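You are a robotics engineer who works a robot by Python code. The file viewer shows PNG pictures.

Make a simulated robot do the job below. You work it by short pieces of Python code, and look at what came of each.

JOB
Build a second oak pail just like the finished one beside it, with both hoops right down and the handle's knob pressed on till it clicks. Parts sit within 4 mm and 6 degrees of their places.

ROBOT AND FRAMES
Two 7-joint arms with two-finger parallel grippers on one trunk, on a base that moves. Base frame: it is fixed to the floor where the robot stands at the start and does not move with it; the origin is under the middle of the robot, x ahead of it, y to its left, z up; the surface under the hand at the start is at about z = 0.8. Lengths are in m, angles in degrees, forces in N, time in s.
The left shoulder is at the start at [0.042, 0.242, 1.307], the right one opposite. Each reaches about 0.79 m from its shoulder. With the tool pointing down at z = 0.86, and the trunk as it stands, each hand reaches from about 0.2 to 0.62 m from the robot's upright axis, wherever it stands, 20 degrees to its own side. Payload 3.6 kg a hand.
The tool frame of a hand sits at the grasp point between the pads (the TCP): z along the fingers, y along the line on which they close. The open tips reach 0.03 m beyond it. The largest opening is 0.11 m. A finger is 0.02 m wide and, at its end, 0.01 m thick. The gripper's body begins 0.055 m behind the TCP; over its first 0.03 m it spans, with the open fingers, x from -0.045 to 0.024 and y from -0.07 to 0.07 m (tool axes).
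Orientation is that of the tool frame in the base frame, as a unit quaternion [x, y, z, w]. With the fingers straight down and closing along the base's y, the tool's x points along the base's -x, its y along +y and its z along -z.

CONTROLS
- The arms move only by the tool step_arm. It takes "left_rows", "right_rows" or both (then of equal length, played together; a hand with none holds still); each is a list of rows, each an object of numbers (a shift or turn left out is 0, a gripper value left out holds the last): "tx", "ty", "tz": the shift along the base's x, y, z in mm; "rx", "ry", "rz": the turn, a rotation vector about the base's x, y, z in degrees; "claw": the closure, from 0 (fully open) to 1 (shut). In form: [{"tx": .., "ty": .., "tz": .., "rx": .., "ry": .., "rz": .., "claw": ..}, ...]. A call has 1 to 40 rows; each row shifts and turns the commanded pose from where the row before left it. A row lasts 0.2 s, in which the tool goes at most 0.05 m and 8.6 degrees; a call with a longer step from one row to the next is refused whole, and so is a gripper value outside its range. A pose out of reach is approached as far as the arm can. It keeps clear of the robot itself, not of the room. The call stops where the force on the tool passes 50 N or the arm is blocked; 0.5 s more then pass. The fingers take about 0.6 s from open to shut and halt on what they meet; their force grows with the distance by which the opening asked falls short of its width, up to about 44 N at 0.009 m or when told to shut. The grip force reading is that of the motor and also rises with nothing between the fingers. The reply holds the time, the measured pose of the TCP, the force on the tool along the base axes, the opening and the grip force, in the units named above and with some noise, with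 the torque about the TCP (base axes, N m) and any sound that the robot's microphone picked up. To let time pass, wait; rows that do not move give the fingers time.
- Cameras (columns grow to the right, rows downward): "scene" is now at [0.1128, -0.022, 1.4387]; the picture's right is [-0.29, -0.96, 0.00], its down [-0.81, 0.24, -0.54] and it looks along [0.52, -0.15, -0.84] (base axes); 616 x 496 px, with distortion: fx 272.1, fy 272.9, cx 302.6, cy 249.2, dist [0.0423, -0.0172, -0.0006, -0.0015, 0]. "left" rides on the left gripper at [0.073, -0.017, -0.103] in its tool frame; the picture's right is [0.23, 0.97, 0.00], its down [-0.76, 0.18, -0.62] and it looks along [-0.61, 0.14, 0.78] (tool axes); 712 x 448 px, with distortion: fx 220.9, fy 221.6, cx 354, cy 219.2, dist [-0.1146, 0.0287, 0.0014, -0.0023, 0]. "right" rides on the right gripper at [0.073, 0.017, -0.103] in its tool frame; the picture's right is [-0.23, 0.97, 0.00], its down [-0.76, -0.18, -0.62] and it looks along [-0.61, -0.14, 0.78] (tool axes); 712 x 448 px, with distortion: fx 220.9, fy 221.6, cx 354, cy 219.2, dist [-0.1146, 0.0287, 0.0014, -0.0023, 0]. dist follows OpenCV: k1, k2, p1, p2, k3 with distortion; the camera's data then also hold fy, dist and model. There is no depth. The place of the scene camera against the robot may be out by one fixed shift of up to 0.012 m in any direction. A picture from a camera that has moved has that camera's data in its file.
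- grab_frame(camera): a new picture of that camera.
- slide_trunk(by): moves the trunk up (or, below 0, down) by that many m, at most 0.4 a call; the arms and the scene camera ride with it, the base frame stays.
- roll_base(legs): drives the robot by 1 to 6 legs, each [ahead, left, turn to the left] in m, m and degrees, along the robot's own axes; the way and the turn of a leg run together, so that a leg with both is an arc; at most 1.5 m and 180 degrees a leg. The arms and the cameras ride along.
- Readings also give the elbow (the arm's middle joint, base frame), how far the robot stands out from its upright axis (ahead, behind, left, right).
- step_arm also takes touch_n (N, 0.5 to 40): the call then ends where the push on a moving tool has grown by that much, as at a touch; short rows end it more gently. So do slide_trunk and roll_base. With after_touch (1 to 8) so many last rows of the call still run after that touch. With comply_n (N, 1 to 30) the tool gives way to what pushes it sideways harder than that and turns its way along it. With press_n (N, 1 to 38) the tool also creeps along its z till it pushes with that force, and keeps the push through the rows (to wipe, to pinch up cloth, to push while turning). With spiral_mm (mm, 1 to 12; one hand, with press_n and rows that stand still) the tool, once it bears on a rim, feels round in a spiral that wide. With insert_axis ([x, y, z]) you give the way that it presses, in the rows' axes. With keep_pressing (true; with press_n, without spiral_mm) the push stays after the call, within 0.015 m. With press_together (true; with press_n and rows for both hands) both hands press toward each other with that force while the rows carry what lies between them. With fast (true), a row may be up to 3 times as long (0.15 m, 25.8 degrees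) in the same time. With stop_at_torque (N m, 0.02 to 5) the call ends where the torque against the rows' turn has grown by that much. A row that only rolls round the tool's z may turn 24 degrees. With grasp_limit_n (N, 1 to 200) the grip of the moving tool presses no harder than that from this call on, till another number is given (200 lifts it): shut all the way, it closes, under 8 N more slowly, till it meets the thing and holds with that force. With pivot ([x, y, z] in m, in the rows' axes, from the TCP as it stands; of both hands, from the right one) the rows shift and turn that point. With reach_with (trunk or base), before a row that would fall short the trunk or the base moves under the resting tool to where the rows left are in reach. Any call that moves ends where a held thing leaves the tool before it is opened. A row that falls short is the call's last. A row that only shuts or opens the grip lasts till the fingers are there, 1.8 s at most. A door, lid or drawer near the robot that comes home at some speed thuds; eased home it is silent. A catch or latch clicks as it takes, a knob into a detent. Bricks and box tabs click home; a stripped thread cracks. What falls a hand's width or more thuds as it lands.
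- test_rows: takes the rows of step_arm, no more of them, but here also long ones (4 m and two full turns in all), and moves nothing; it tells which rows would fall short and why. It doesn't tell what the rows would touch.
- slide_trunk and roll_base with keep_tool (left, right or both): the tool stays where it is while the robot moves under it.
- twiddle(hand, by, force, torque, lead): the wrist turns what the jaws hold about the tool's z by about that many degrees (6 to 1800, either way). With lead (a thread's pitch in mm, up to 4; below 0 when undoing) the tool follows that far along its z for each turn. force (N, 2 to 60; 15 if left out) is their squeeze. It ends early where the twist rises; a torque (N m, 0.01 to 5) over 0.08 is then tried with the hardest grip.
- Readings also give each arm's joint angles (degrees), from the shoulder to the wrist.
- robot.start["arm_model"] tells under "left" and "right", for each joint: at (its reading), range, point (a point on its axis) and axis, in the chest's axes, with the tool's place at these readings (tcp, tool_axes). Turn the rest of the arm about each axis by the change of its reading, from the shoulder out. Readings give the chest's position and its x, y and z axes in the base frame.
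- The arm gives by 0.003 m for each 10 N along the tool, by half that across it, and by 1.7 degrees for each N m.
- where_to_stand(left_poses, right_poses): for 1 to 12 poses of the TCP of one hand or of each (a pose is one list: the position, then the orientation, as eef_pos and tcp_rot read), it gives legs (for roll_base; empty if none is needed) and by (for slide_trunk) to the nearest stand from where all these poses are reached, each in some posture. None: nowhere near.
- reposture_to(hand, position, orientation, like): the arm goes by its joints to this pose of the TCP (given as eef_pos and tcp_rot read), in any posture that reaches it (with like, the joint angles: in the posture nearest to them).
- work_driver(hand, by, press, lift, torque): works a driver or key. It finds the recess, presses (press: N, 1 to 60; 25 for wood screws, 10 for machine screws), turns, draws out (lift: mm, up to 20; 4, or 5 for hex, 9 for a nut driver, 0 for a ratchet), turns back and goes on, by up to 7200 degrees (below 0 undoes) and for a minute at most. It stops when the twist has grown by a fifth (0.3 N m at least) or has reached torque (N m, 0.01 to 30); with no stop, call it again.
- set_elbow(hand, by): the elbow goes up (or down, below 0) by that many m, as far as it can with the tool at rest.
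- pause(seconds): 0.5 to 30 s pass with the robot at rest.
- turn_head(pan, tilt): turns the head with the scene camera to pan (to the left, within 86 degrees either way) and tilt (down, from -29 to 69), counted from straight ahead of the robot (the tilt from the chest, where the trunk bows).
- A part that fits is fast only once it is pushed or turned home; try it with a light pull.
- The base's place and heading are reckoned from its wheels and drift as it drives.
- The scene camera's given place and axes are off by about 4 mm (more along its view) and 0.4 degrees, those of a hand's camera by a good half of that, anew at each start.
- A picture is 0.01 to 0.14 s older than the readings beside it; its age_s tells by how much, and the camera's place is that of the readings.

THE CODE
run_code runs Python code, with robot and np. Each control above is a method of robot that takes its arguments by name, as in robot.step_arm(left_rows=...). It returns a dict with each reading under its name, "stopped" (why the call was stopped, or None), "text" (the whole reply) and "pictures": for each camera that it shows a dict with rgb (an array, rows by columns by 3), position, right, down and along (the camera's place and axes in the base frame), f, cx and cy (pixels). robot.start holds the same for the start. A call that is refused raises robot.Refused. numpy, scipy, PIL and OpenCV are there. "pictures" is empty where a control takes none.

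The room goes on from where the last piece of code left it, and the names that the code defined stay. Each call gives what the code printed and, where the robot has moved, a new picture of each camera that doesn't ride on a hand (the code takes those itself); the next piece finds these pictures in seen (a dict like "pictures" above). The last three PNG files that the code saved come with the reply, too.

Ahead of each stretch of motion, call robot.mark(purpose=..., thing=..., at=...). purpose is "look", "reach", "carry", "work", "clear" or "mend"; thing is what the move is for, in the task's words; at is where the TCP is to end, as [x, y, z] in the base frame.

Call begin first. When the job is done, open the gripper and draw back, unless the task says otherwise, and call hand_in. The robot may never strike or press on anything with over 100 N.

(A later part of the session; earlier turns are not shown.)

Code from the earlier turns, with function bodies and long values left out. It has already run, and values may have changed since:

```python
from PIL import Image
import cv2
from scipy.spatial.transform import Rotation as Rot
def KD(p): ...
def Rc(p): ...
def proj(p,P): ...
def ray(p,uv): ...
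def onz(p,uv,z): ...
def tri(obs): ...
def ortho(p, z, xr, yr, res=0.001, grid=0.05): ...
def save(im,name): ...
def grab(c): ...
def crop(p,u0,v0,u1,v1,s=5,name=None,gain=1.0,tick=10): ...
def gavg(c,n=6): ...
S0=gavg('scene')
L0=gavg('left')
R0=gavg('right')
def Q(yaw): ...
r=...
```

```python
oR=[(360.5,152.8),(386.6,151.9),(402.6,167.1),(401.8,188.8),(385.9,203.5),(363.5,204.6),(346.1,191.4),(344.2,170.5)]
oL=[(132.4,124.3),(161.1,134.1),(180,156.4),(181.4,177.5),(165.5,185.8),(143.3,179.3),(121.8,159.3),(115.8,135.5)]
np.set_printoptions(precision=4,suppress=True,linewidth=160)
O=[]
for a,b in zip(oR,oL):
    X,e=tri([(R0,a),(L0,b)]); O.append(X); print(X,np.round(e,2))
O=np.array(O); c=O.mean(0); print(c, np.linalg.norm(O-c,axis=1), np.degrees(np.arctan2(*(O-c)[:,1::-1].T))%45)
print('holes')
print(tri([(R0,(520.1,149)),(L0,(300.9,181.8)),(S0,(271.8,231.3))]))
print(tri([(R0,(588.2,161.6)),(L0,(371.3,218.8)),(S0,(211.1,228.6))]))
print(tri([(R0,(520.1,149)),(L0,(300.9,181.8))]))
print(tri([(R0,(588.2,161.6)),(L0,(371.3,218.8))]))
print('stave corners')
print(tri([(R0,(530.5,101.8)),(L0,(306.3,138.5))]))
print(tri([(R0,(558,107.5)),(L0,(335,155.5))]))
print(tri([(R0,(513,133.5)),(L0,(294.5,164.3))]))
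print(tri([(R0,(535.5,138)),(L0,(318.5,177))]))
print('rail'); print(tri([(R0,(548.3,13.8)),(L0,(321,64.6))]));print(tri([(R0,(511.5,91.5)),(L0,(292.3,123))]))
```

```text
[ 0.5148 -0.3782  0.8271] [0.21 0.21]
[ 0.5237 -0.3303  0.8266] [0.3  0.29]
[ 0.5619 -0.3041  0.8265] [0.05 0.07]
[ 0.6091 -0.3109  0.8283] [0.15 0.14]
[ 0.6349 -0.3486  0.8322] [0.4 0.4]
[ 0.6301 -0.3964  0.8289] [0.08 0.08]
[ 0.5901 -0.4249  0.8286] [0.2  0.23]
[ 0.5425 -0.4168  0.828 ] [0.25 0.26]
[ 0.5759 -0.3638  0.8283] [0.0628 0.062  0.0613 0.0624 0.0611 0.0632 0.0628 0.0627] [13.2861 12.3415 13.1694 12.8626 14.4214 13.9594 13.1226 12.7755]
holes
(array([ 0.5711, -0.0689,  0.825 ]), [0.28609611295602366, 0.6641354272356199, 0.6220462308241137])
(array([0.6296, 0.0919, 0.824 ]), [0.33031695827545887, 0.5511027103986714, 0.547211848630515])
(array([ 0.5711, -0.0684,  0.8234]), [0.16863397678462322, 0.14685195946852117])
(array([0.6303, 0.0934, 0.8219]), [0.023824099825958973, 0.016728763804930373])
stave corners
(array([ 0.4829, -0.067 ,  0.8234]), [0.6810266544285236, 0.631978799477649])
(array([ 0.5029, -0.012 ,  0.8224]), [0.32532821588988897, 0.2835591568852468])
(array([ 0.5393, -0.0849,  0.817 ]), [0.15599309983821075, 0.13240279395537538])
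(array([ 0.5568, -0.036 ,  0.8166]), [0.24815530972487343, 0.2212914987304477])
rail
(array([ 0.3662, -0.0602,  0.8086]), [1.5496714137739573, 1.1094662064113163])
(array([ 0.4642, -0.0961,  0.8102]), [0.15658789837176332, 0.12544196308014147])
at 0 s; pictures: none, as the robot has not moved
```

```python
from scipy.optimize import least_squares
AM=robot.start['arm_model']; ST=dict(robot.start)
def rotm(ax,a):
    x,y,z=ax; K=np.array([[0,-z,y],[z,0,-x],[-y,x,0]]); return np.eye(3)+np.sin(a)*K+(1-np.cos(a))*K@K
AMn={h:dict(at=np.array(AM[h]['at']),pt=np.array(AM[h]['point']),ax=np.array([np.array(a)/np.linalg.norm(a) for a in AM[h]['axis']]),tcp=np.array(AM[h]['tcp']),R=np.array(AM[h]['tool_axes']).T,rng=np.array(AM[h]['range'])) for h in AM}
def chest(st=None):
    st=st or ST; return np.array(st['chest position']),np.array(st['chest axes']).T
def fk(h,q,ch=None):
    m=AMn[h]; cp,cR=ch or chest(); R=np.eye(3); t=np.zeros(3); pts=[]
    for i in range(7):
        pts.append(R@m['pt'][i]+t)
        Ri=rotm(m['ax'][i],np.radians(q[i]-m['at'][i])); ti=m['pt'][i]-Ri@m['pt'][i]
        t=R@ti+t; R=R@Ri
    return cp+cR@(R@m['tcp']+t), cR@R@m['R'], cp+np.array(pts)@cR.T
for h in AM:
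    p,R,pts=fk(h,ST[h+'_joint angles']); print(p,Rot.from_matrix(R).as_quat(),pts[3],pts[5])
def ik(h,p,R,q0,ch=None,w=0.0003,qref=None):
    m=AMn[h]; qref=np.array(q0 if qref is None else qref,float)
    def f(q):
        pp,RR,_=fk(h,q,ch); return np.r_[(pp-p)*10,Rot.from_matrix(RR@R.T).as_rotvec()*2,w*(q-qref)*np.array([.3,.3,1,.1,.1,.1,.05])]
    s=least_squares(f,np.clip(q0,m['rng'][:,0]+.1,m['rng'][:,1]-.1),bounds=(m['rng'][:,0],m['rng'][:,1]),x_scale=50,max_nfev=60)
    return s.x,np.linalg.norm(s.fun[:3])*100,np.degrees(np.linalg.norm(s.fun[3:6])/2)
def Rz(a): return Rot.from_euler('z',a,degrees=True).as_matrix()
def Ry(a): return Rot.from_euler('y',a,degrees=True).as_matrix()
def Rx(a): return Rot.from_euler('x',a,degrees=True).as_matrix()
RD=np.diag([-1.,1,-1])
def down(yaw,tilt=0): return Rz(yaw)@Ry(-tilt)@RD   # tilt>0: fingers point ahead (away from camera side)
for q0 in ([98,13,97,97,-125,100,-115],[98,13,97,97,125,-100,115],[98,13,-97,97,125,-100,115],[98,13,-97,97,0,100,0],[98,13,97,97,0,100,0],[98,13,97,97,0,-100,0]):
    q,e,a=ik('right',np.array([0.45,-0.2,1.0]),down(0),q0); print(np.round(q),round(e,1),round(a,1),fk('right',q)[2][3])
crop(L0,330,0,500,90,7,'a.png',2.0)
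crop(S0,60,320,480,440,3,'b.png',2.0)
print(onz(S0,[(95,340),(440,355.5),(535,174),(280,166)],0.8))
```

```text
[0.4118 0.0036 1.1087] [-0.0005  1.     -0.0002  0.0004] [0.3516 0.2851 1.3303] [0.4117 0.0037 1.2986]
[ 0.432  -0.3718  1.119 ] [-0.0003  1.      0.0002  0.0013] [ 0.312  -0.1393  1.1849] [ 0.4315 -0.372   1.309 ]
[112. -23. 147.  89. -96. -64. -30.] 41.5 11.3 [ 0.3276 -0.1346  1.379 ]
[112. -23. 147.  89.  49.  64. 115.] 41.5 11.3 [ 0.3276 -0.1346  1.379 ]
[ 84.  42. -98. 101. 107. -92.  88.] 0.0 0.0 [ 0.2884 -0.4299  1.2596]
[  84.   42.  -99.  101. -127.   91. -146.] 0.0 0.0 [ 0.2892 -0.4296  1.2623]
[112. -23. 147.  89.  49.  64. 115.] 41.5 11.3 [ 0.3276 -0.1346  1.379 ]
[112. -23. 147.  89. -96. -64. -30.] 41.5 11.3 [ 0.3276 -0.1346  1.379 ]
[[ 0.4076  0.3784  0.8   ]
 [ 0.153  -0.3514  0.8   ]
 [ 0.5696 -0.9627  0.8   ]
 [ 0.8561 -0.1623  0.8   ]]
at 0 s; pictures: a.png, b.png
```

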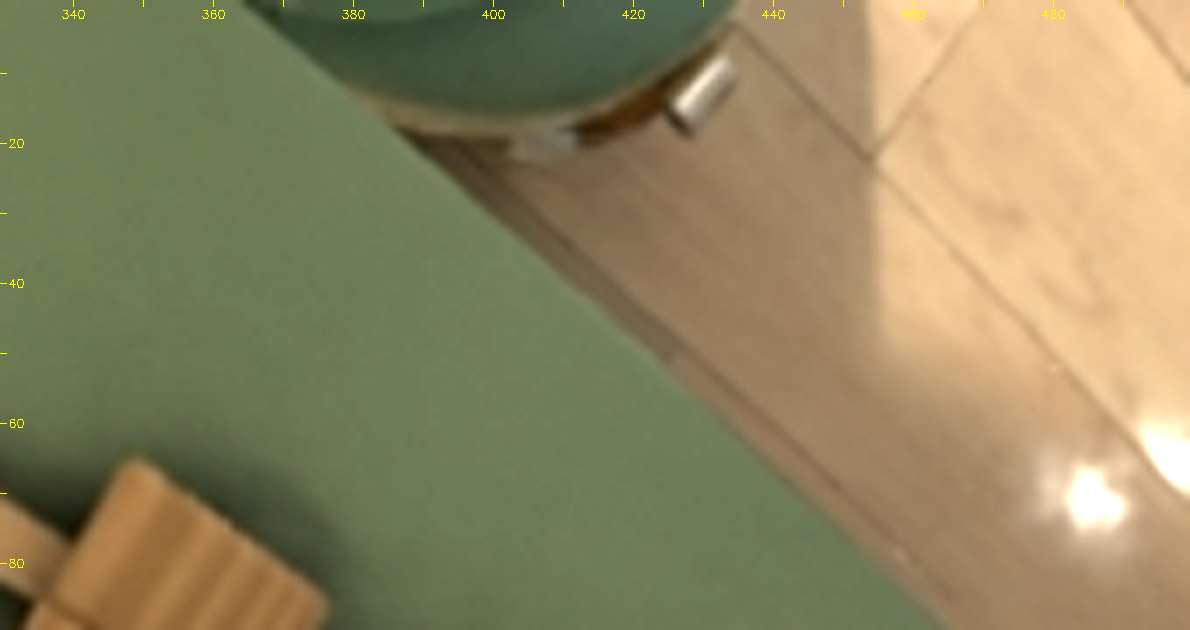

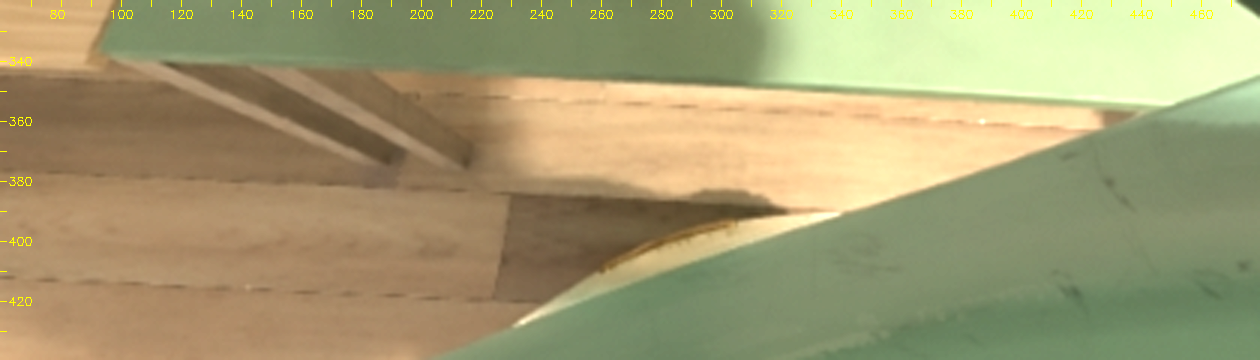

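```python
def ik_fix3(h,p,R,q0,ch=None):
    def f(x):
        q=np.r_[x[:2],q0[2],x[2:]]; pp,RR,_=fk(h,q,ch); return np.r_[(pp-p)*10,Rot.from_matrix(RR@R.T).as_rotvec()*2]
    s=least_squares(f,np.r_[q0[:2],q0[3:]],x_scale=50,max_nfev=60); return np.r_[s.x[:2],q0[2],s.x[2:]],np.linalg.norm(s.fun)
for P,yaw in (([0.433,-0.372,1.118],0),([0.34,-0.55,1.10],-130),([0.52,-0.16,0.935+.1],0),([0.38,-0.03,1.03+.1],0)):
    print(P); q=np.array(ST['right_joint angles'],float)
    for q3 in (54,30,0,-20,-40,-60,-80,-100):
        q[2]=q3; q,e=ik_fix3('right',np.array(P),down(yaw),q); print(np.round(q),round(e,3),fk('right',q)[2][3])
rows=[dict(tx=-90/16,ty=-180/16,tz=-18/16,rz=-130/16)]*16
print(robot.test_rows(right_rows=rows))
```

```text
[0.433, -0.372, 1.118]
[ 65. -23.  54. 105.  38. 163.  38.] 0.0 [ 0.3116 -0.1412  1.1825]
[ 47. -18.  30. 110.  36. 180.  37.] 0.543 [ 0.2668 -0.16    1.1042]
[ 30.  44.   0. 112. 148. 180. 111.] 0.427 [ 0.1679 -0.4592  1.1192]
[ 44.  51. -20. 106. 155. 180. 119.] 0.051 [ 0.1956 -0.4768  1.1672]
[ 56.  60. -40. 105. 131. 219.  89.] 0.0 [ 0.1908 -0.5035  1.2193]
[ 70.  66. -60. 105. 127. 235.  80.] 0.0 [ 0.1866 -0.516   1.2597]
[ 86.  68. -80. 105. 126. 246.  74.] 0.0 [ 0.185  -0.5205  1.2922]
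[ 102.   68. -100.  105.  126.  255.   70.] 0.0 [ 0.1849 -0.5205  1.3223]
[0.34, -0.55, 1.1]
[ 54.   5.  54. 102.  37. 180. 139.] 0.337 [ 0.2901 -0.292   1.1217]
[  5.  56.  30. 104. 149. 180. 215.] 0.176 [ 0.0707 -0.5073  1.1427]
[  0.  90.   0.  97. 125. 251. 172.] 0.149 [ 0.0714 -0.5539  1.3052]
[  0. 111. -20. 100. 129. 284. 155.] 0.003 [ 0.0753 -0.5374  1.4059]
[ 36.  96. -40. 101. 124. 262. 166.] 0.0 [ 0.0534 -0.5541  1.3312]
[ 58.  94. -60. 101. 123. 258. 168.] 0.0 [ 0.0518 -0.5549  1.318 ]
[ 80.  94. -80. 101. 123. 256. 169.] 0.0 [ 0.0511 -0.5551  1.3099]
[ 101.   94. -100.  101.  123.  254.  170.] 0.0 [ 0.0507 -0.5551  1.3029]
[0.52, -0.16, 1.0350000000000001]
[ 62. -44.  54.  82.  72. 122. 109.] 0.0 [ 0.2569 -0.0435  1.1939]
[ 50. -34.  30.  82.  75. 144. 102.] 0.0 [ 0.2544 -0.0814  1.1412]
[ 43. -13.   0.  82.  78. 180.  92.] 0.1 [ 0.2598 -0.1731  1.0921]
[ 47.   4. -20.  82. 109. 180. 113.] 0.053 [ 0.2754 -0.2533  1.0978]
[ 54.  17. -40.  82. 163. 148. 158.] 0.0 [ 0.2926 -0.3133  1.1324]
[ 65.  25. -60.  82. 197. 127. 182.] 0.0 [ 0.3072 -0.3512  1.1802]
[ 77.  29. -80.  82. 221. 109. 196.] 0.0 [ 0.3191 -0.3683  1.2322]
[  90.   29. -100.   82.  241.   93.  205.] 0.0 [ 0.3281 -0.3683  1.285 ]
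[0.38, -0.03, 1.1300000000000001]
[ 63. -82.  54. 108.  52. 119. 115.] 0.0 [0.1081 0.0639 1.2879]
[ 43. -78.  30. 108.  50. 128. 110.] 0.0 [0.1112 0.0605 1.2624]
[ 26. -61.   0. 109.  20. 180.  70.] 0.045 [0.1282 0.031  1.1791]
[ 13. -55. -20. 116.  23. 180.  76.] 0.415 [0.0963 0.0191 1.142 ]
[ -39. -100.  -40.  108.  -64.  258.    7.] 0.0 [0.1068 0.0625 1.3435]
[-57. -97. -60. 108. -59. 253.   9.] 0.0 [0.1064 0.0642 1.3265]
[-75. -97. -80. 108. -56. 249.  11.] 0.0 [0.1066 0.0647 1.3146]
[ -93.  -97. -100.  108.  -53.  246.   13.] 0.0 [0.107  0.0647 1.3039]
{'stopped': None, 'text': 'every row is in reach', 'every row is in reach': '', 'pictures': {}}
at 0 s; pictures: scene
```

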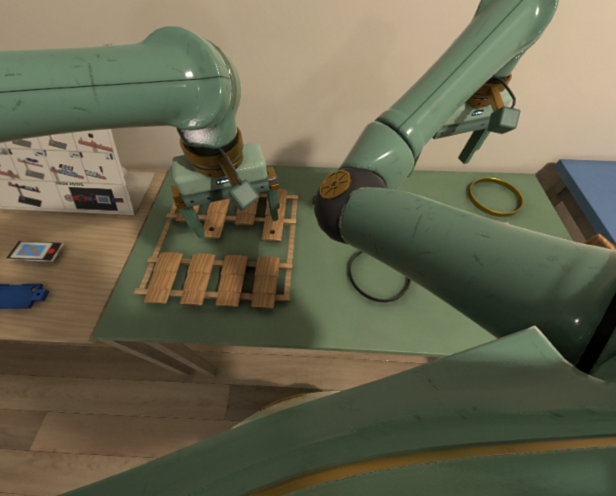

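```python
CAMT={'right':(np.array([0.073,0.017,-0.103]),np.array([[-0.2268,0.9739,0],[-0.7604,-0.1772,-0.6248],[-0.6085,-0.1416,0.7808]])),
      'left':(np.array([0.073,-0.017,-0.103]),np.array([[0.2268,0.9739,0],[-0.7604,0.1772,-0.6248],[-0.6085,0.1416,0.7808]]))}
def vcam(h,p,R):
    o,A=CAMT[h]; d=dict(R0); d['position']=np.array(p)+R@o; d['right'],d['down'],d['along']=(R@A.T).T; return d
q0=np.array(ST['right_joint angles'],float)
for P,R,qs in (([0.33,-0.54,1.11],Rz(-125)@Rx(-20)@RD,[80,94,-80,101,123,-104,160]),([0.34,-0.56,1.11],Rz(-160)@RD,[80,94,-80,101,-123,104,60])):
    q,e,a=ik('right',np.array(P),R,qs); print(np.round(q),e,a)
    c=vcam('right',P,R); print(c['position']); print(np.round(proj(c,[[0.235,-0.6,0.8],[0.235,-0.6,0.99],[0.2,-0.7,0.99],[0.27,-0.5,0.99],[0,0,0.8],[0,0,1.0],[0.25,0,0.8],[0,0,0.5]])))
    for t in np.linspace(0,1,9):
        p,RR,pts=fk('right',q0+(q-q0)*t); print(p,RR[:,2],pts[3])
```

```text
[ 102.   85. -103.   86.  148. -128.  172.] 0.06088312256900508 0.023476247466664487
[ 0.4138 -0.5096  1.201 ]
[[   399.    152.]
 [   372.    214.]
 [   401.    266.]
 [   331.    141.]
 [   124.     18.]
 [  -146.    -48.]
 [-10000. -10000.]
 [   231.     22.]]
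[ 0.432  -0.3718  1.119 ] [ 0.0025  0.0004 -1.    ] [ 0.312  -0.1393  1.1849]
[ 0.4184 -0.5012  1.2865] [-0.0205 -0.6742 -0.7382] [ 0.337  -0.2048  1.2073]
[ 0.3934 -0.5338  1.5116] [-0.0704 -0.9973  0.0212] [ 0.3459 -0.27    1.2346]
[ 0.3933 -0.4246  1.6935] [-0.0563 -0.6118  0.789 ] [ 0.3388 -0.3329  1.2627]
[ 0.4568 -0.2586  1.7221] [0.1933 0.1733 0.9657] [ 0.3164 -0.3924  1.2879]
[ 0.553  -0.1812  1.5879] [0.5627 0.6948 0.448 ] [ 0.2794 -0.4467  1.3073]
[ 0.5881 -0.2519  1.3818] [ 0.6639  0.6672 -0.3377] [ 0.2287 -0.4934  1.3184]
[ 0.5031 -0.4036  1.2079] [ 0.3031  0.3786 -0.8745] [ 0.1663 -0.5294  1.3192]
[ 0.33 -0.54  1.11] [-0.28    0.1963 -0.9397] [ 0.0955 -0.5507  1.3084]
[  81.   94.  -80.   99. -123.  106.  -49.] 8.082252846126861e-05 3.249981125623669e-05
[ 0.4144 -0.551   1.213 ]
[[368. 162.]
 [375. 223.]
 [437. 247.]
 [297. 192.]
 [131. 224.]
 [ 41. 292.]
 [ 60. 126.]
 [193. 172.]]
[ 0.432  -0.3718  1.119 ] [ 0.0025  0.0004 -1.    ] [ 0.312  -0.1393  1.1849]
[ 0.3569 -0.4741  1.243 ] [-0.3077 -0.4339 -0.8468] [ 0.3326 -0.2117  1.1929]
[ 0.2661 -0.4802  1.3773] [-0.6951 -0.516  -0.5006] [ 0.3363 -0.2841  1.2073]
[ 0.2096 -0.3975  1.4699] [-0.9614 -0.1955 -0.1937] [ 0.3236 -0.3533  1.2256]
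[ 0.2221 -0.2856  1.4846] [-0.9396  0.3229 -0.1134] [ 0.2951 -0.4165  1.2456]
[ 0.2948 -0.2234  1.4207] [-0.6357  0.714  -0.2933] [ 0.2518 -0.4712  1.2656]
[ 0.3762 -0.2613  1.3099] [-0.2387  0.7524 -0.614 ] [ 0.195  -0.5145  1.2839]
[ 0.4033 -0.3919  1.1955] [ 0.0131  0.4475 -0.8942] [ 0.1269 -0.5435  1.2992]
[ 0.34 -0.56  1.11] [ 0. -0. -1.] [ 0.0507 -0.5552  1.3103]
at 0 s; pictures: none, as the robot has not moved
```

```python
def upd(r):
    for k,v in r.items():
        if k not in('pictures',): ST[k]=v
    return r
robot.mark(purpose='look',thing='finished pail',at=[0.33,-0.56,1.12])
try:
    r=upd(robot.reposture_to(hand='right',position=[0.33,-0.56,1.12],orientation=Q(-160),like=[81,94,-80,99,-123,106,-49])); print(r['text'])
    R1=gavg('right'); crop(R1,0,0,712,448,2,'a.png',1.3)
except robot.Refused as e: print(e)
```

```text
t: 5.0
left_eef_pos: [0.4134, 0.0039, 1.1079]
left_tcp_rot: [0.0, 1.0, 0.0, 0.0]
left_ft_force: [0.2, 0.4, 1.0]
left_torque: [0.01, -0.02, 0.0]
left_grip_width: 0.1102
left_gripper_force: 0.0
left_joint angles: [98.6, 13.2, -97.5, 97.5, 125.0, -100.0, 114.6]
left_elbow: [0.3495, 0.2834, 1.3326]
right_eef_pos: [0.3301, -0.5602, 1.1196]
right_tcp_rot: [0.985, 0.173, -0.001, -0.002]
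right_ft_force: [-0.9, 0.6, 0.2]
right_torque: [-0.02, -0.02, -0.01]
right_grip_width: 0.11
right_gripper_force: 0.2
right_joint angles: [77.4, 95.7, -74.9, 100.3, -123.1, 108.1, -49.7]
right_elbow: [0.0384, -0.556, 1.3165]
trunk travel left (down, up): [-0.421, 0.342]
robot x, y, heading: [0.0012, 0.0017, 0.0]
stands out: [0.469, 0.276, 0.341, 0.63]
chest position: [0.0227, -0.0005, 1.3078]
chest axes: [[0.9981, 0.0, -0.0613], [0.0, 1.0, 0.0003], [0.0613, -0.0003, 0.9981]]
head pan, tilt: [-16.6, 57.2]
at 5 s; pictures: scene, a.png
```

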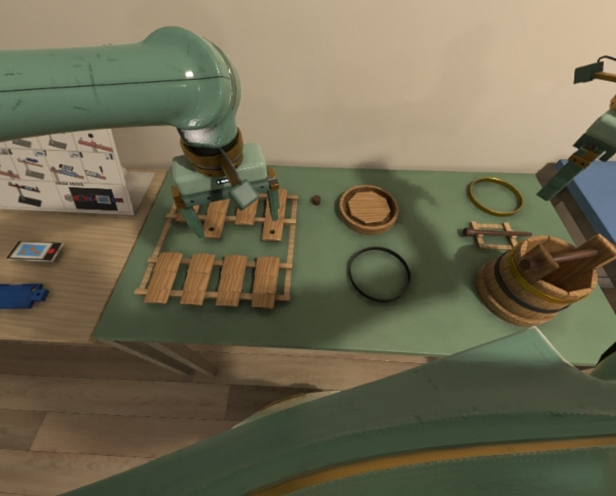

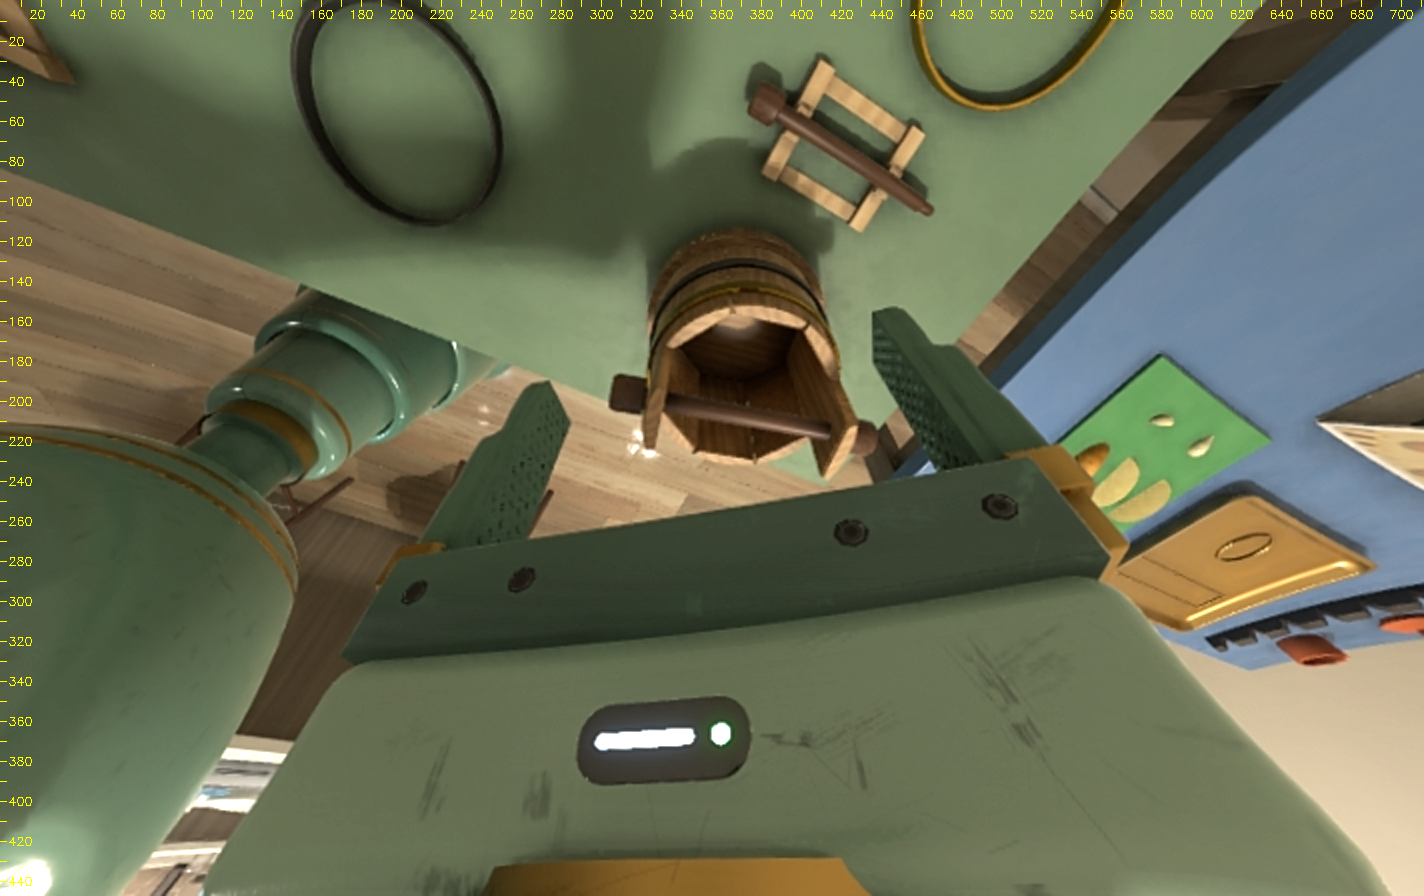

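```python
S1=gavg('scene')
crop(R1,295,105,450,250,8,'a.png',1.9)
crop(S1,450,165,616,335,7,'b.png',1.5)
# silhouette of the trunk: closest approach of rays to the upright axis
def axdist(p,uv):
    o=np.array(p['position']); v=ray(p,uv)[0]; t=-(o[:2]@v[:2])/(v[:2]@v[:2]); X=o+t*v; return X,np.hypot(*X[:2])
for uv in [(2,212),(30,213),(60,216),(95,224),(103,205),(108,192),(128,175),(131,163),(150,143),(133,247),(150,240),(165,238),(178,220),(200,213),(228,193),(148,290),(130,340),(90,400)]: print(uv,axdist(R1,uv))
crop(R1,0,120,270,448,3,'c.png',1.7)
```

```text
(2, 212) (array([0.1128, 0.0545, 0.9248]), np.float64(0.1252316040466317))
(30, 213) (array([0.0981, 0.0501, 0.9075]), np.float64(0.11016310548853843))
(60, 216) (array([0.0751, 0.0418, 0.8865]), np.float64(0.08599594471727888))
(95, 224) (array([0.0341, 0.0221, 0.8621]), np.float64(0.04059000929628441))
(103, 205) (array([0.0552, 0.0331, 0.8155]), np.float64(0.06439189419554178))
(108, 192) (array([0.0719, 0.0405, 0.7826]), np.float64(0.08250496559798796))
(128, 175) (array([0.0815, 0.0443, 0.7091]), np.float64(0.09280452077302855))
(131, 163) (array([0.1023, 0.0514, 0.6771]), np.float64(0.11449572779215848))
(150, 143) (array([0.1252, 0.0576, 0.5811]), np.float64(0.1378007301083524))
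(133, 247) (array([-0.0373, -0.0318,  0.8623]), np.float64(0.048997964720065346))
(150, 240) (array([-0.0488, -0.0437,  0.8231]), np.float64(0.06550037838569255))
(165, 238) (array([-0.0647, -0.0621,  0.796 ]), np.float64(0.08965181590215122))
(178, 220) (array([-0.0599, -0.0563,  0.7207]), np.float64(0.08218017328923725))
(200, 213) (array([-0.081 , -0.0843,  0.6531]), np.float64(0.11691603587943539))
(228, 193) (array([-0.0964, -0.1093,  0.4985]), np.float64(0.14576378837668857))
(148, 290) (array([-0.0934, -0.104 ,  0.9447]), np.float64(0.1398025870668021))
(130, 340) (array([-0.1093, -0.1351,  1.053 ]), np.float64(0.17377673371253172))
(90, 400) (array([-0.114 , -0.1458,  1.1453]), np.float64(0.18509006632458758))
at 5 s; pictures: a.png, b.png, c.png
```

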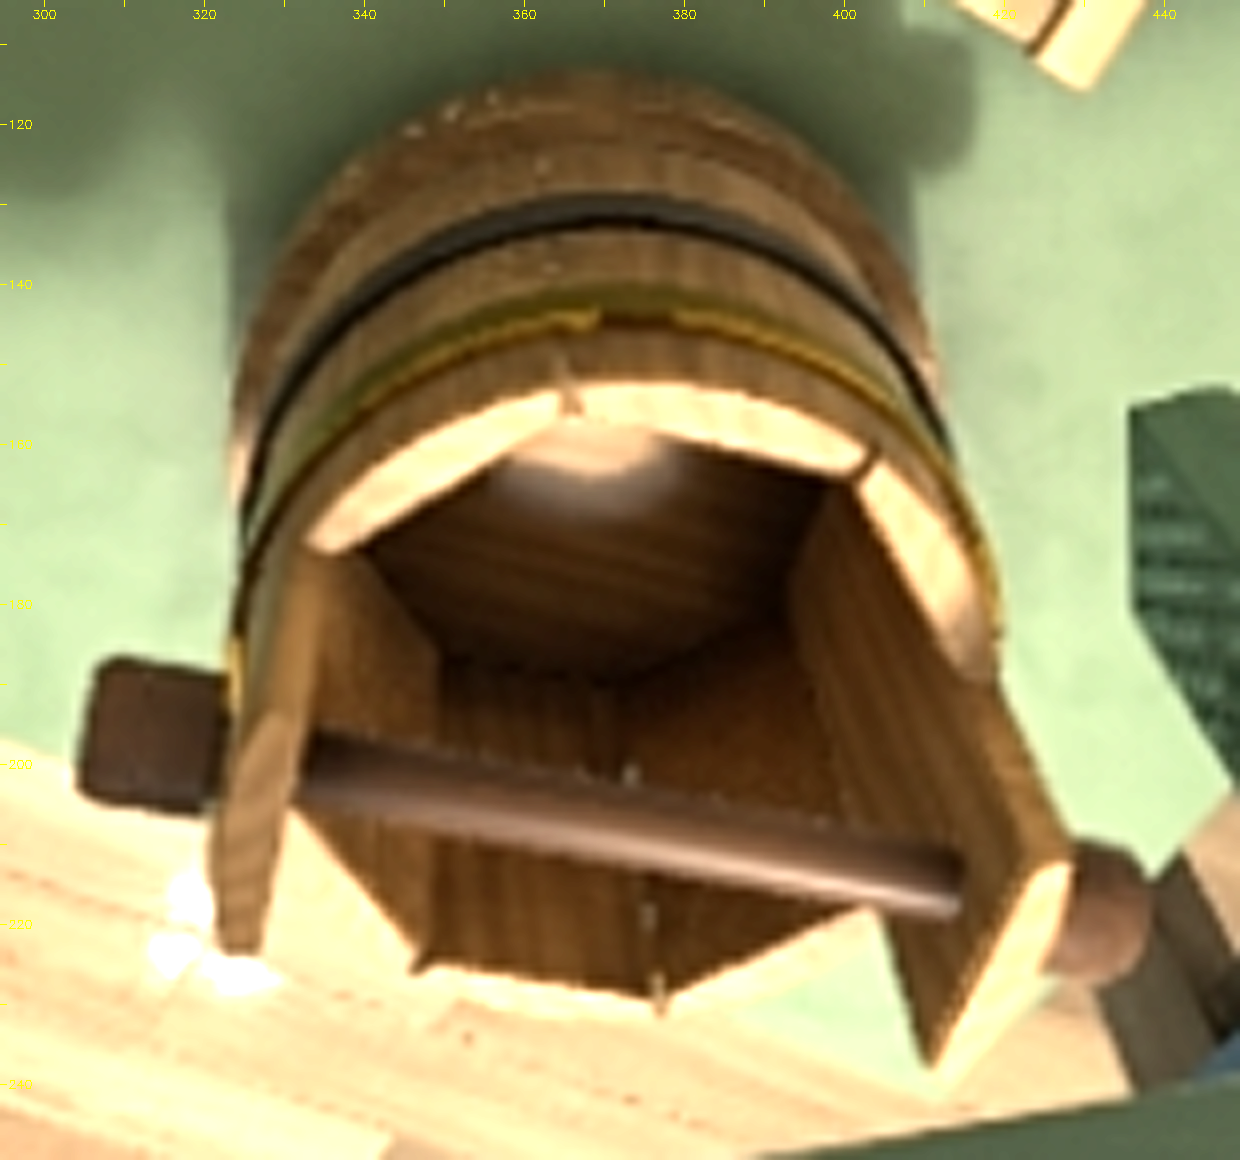

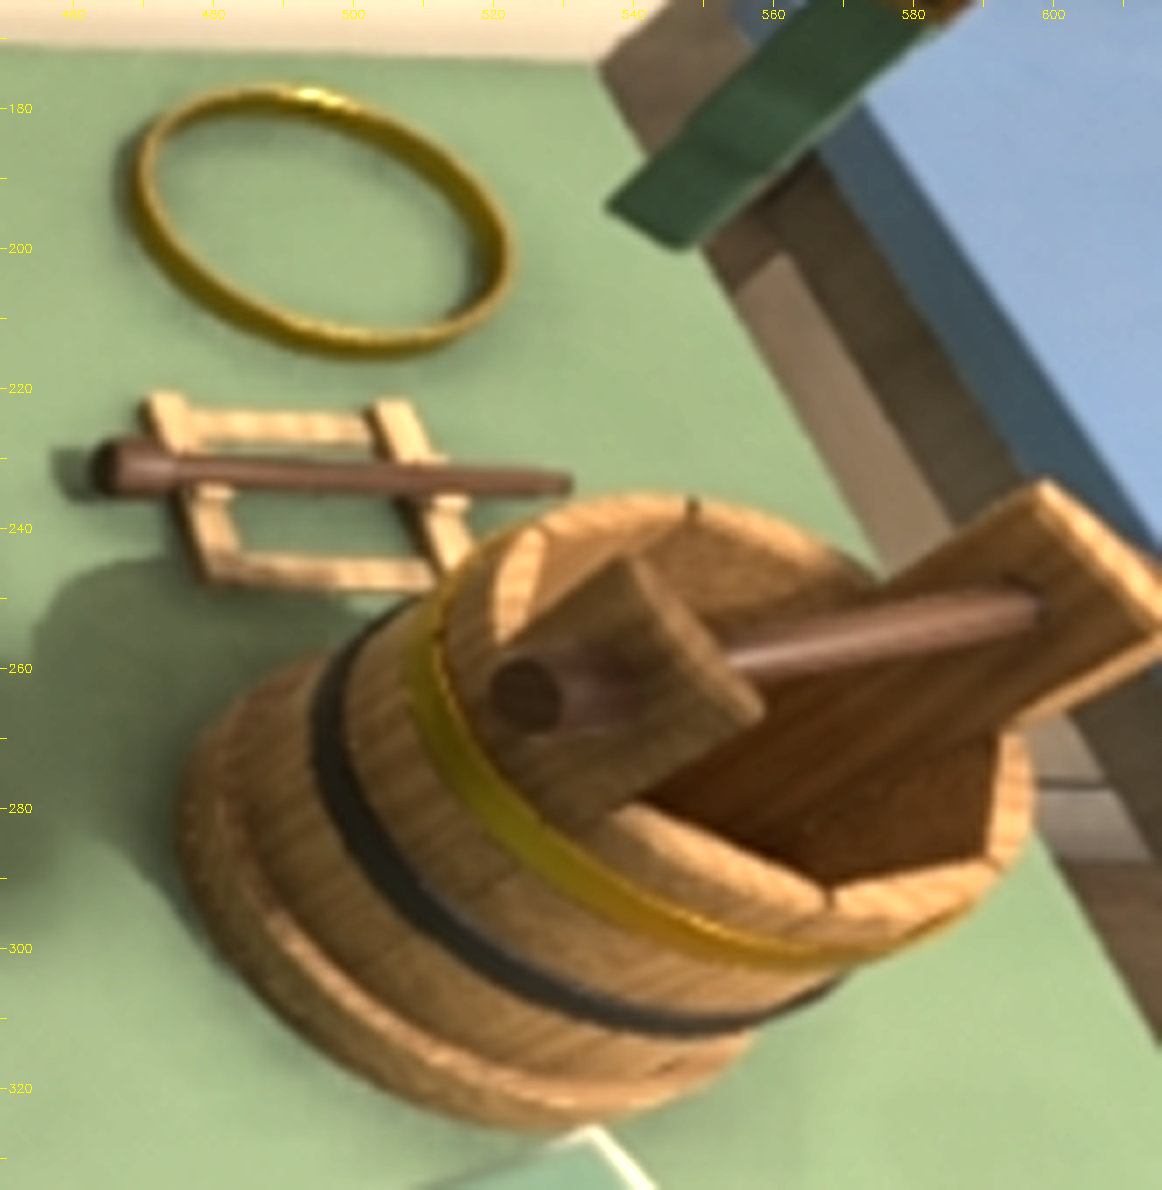

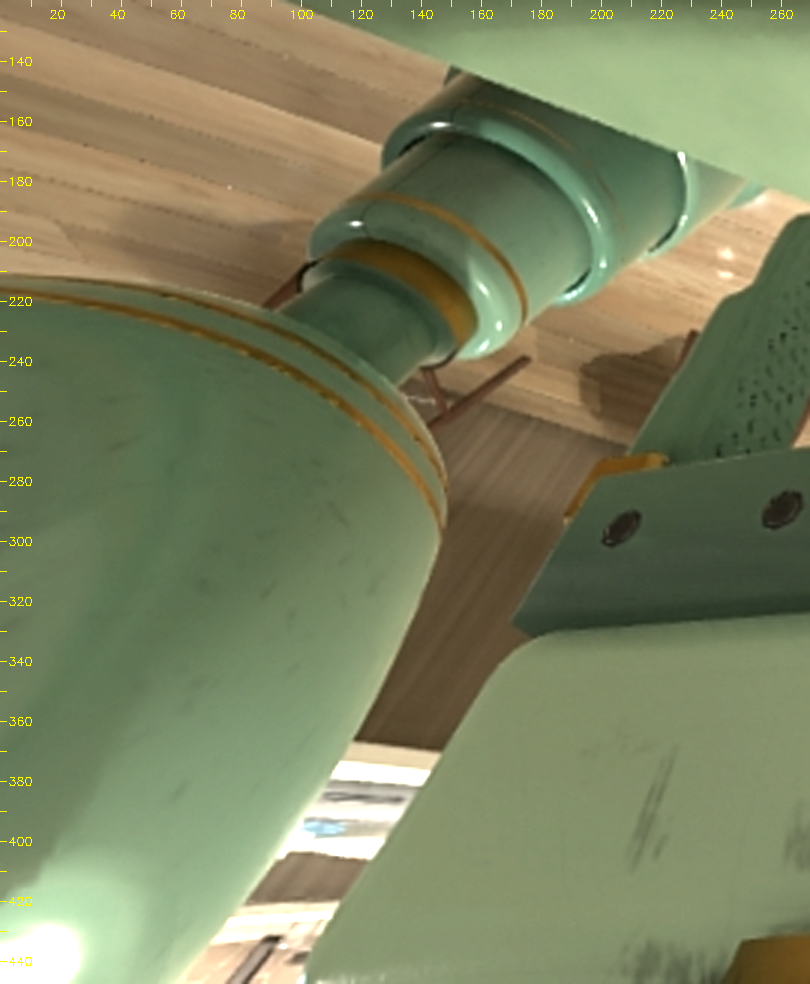

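```python
fR=lambda X,Y:(295+X/8-.5,105+Y/8-.5); fS=lambda X,Y:(450+X/7-.5,165+Y/7-.5)
J=[]
for a,b in [((570,402),(540,525)),((866,466),(692,508)),((420,966),(830,897)),((661,1006),(995,862))]:
    X,e=tri([(R1,fR(*a)),(S1,fS(*b))]); J.append(X); print(X,np.round(e,2))
J=np.array(J); print(J.mean(0),np.linalg.norm(J-J.mean(0),axis=1))
print('ear tops',tri([(R1,fR(270,714)),(S1,fS(635,558))]),tri([(R1,fR(240,953)),(S1,fS(760,712))]),tri([(R1,fR(1055,862)),(S1,fS(1043,482))]))
crop(R1,360,15,480,125,9,'a.png',1.5)
crop(S1,300,175,425,310,8,'b.png',1.4)
crop(R0,0,0,250,90,5,'c.png',1.7)
```

```text
[ 0.2987 -0.5793  0.9521] [0.91 0.68]
[ 0.2923 -0.6305  0.9493] [0.39 0.31]
[ 0.1759 -0.5679  0.9502] [0.03 0.06]
[ 0.1715 -0.6181  0.9508] [0.1  0.15]
[ 0.2346 -0.5989  0.9506] [0.0671 0.0658 0.0664 0.066 ]
ear tops (array([ 0.2644, -0.5384,  1.0012]), [0.1906074156715709, 0.1668891285270803]) (array([ 0.2165, -0.5356,  0.9995]), [0.31193469968705456, 0.328928746464581]) (array([ 0.2527, -0.6622,  1.0022]), [0.18937212851989824, 0.19924133452719942])
at 5 s; pictures: a.png, b.png, c.png
```

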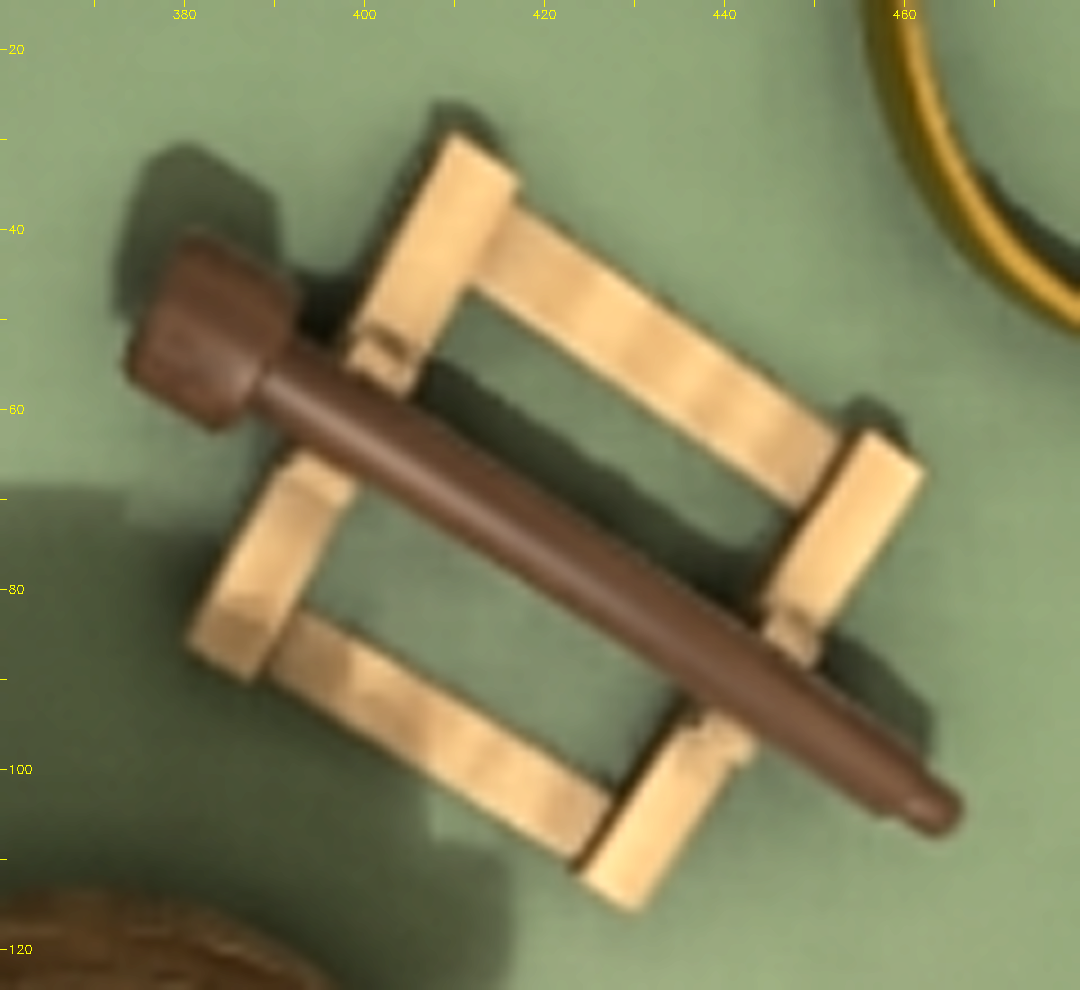

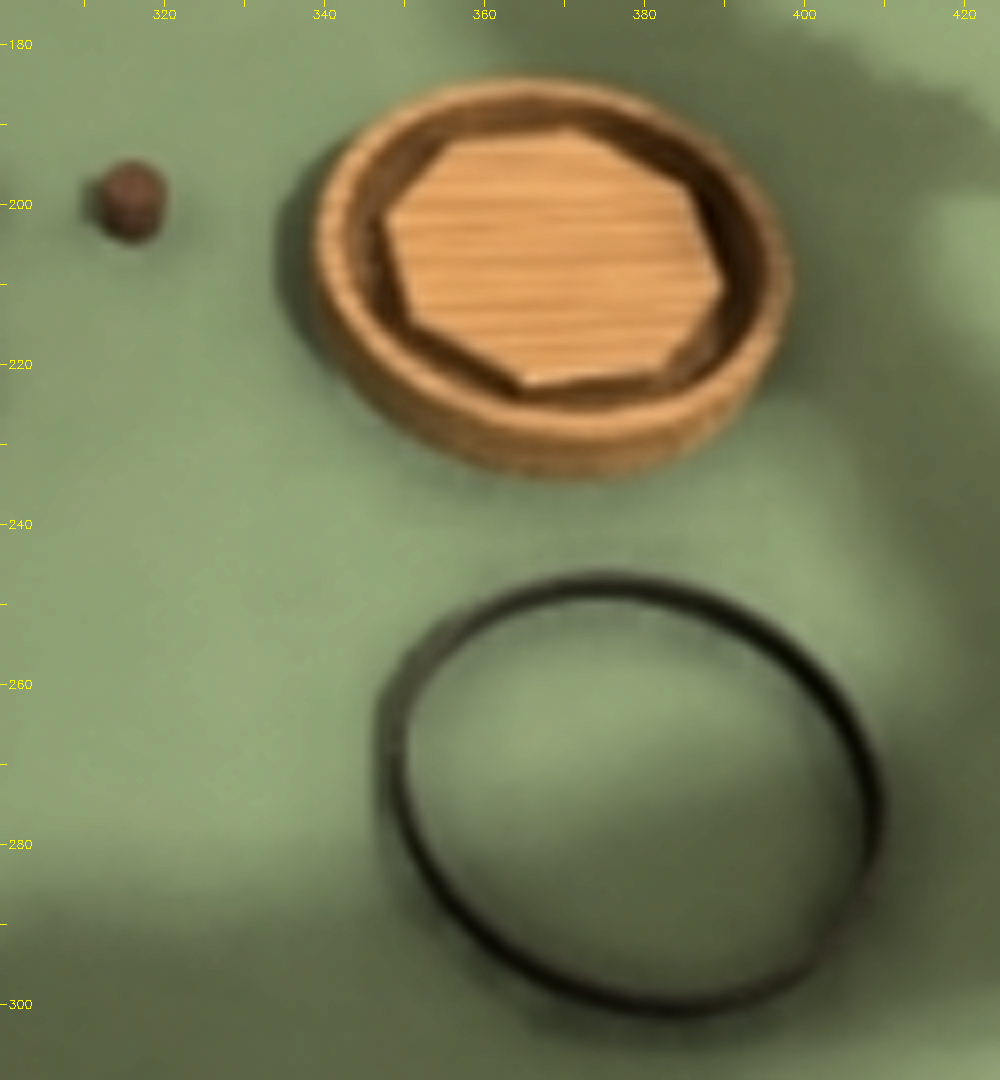

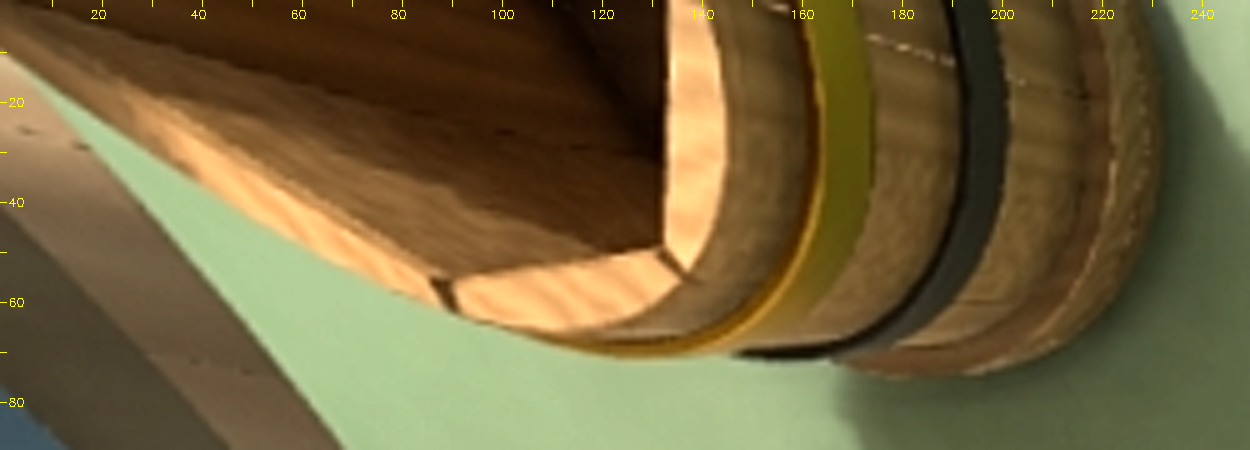

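```python
def circ(c,r,z,n=120): a=np.linspace(0,2*np.pi,n); return np.c_[c[0]+r*np.cos(a),c[1]+r*np.sin(a),np.full(n,z)]
def over(p,curves,box=None,s=7,name=None,gain=1.5,pad=10,dots=True):
    uvs=[proj(p,c) for c in curves]
    if box is None:
        A=np.vstack(uvs); A=A[A[:,0]>-1e3]; H,W=p['rgb'].shape[:2]
        box=(max(0,int(A[:,0].min()-pad)),max(0,int(A[:,1].min()-pad)),min(W,int(A[:,0].max()+pad)),min(H,int(A[:,1].max()+pad)))
    if s is None: s=max(2,min(12,int(1200/max(box[2]-box[0],box[3]-box[1]))))
    im=crop(p,*box,s=s,gain=gain); cols=[(255,0,0),(0,255,255),(255,0,255),(0,0,255),(255,255,255),(0,255,0)]
    for i,uv in enumerate(uvs):
        q=((uv-np.array(box[:2])+.5)*s)
        for x,y in q:
            if abs(x)<5000 and abs(y)<5000: cv2.circle(im,(int(x),int(y)),1,cols[i%6],-1)
    if name: save(im,name)
    return im
def seg(a,b,n=25): return np.linspace(a,b,n)
CF=(0.2346,-0.599)
cur=[circ(CF,0.069,0.950),circ(CF,0.074,0.922),circ(CF,0.074,0.910),circ(CF,0.078,0.874),circ(CF,0.078,0.862),circ(CF,0.086,0.828),circ(CF,0.086,0.80)]
over(R1,cur,name='a.png',s=9);over(S1,cur,name='b.png',s=8);over(R0,cur,box=(60,0,250,90),name='c.png')
```

```text
at 5 s; pictures: a.png, b.png, c.png
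```

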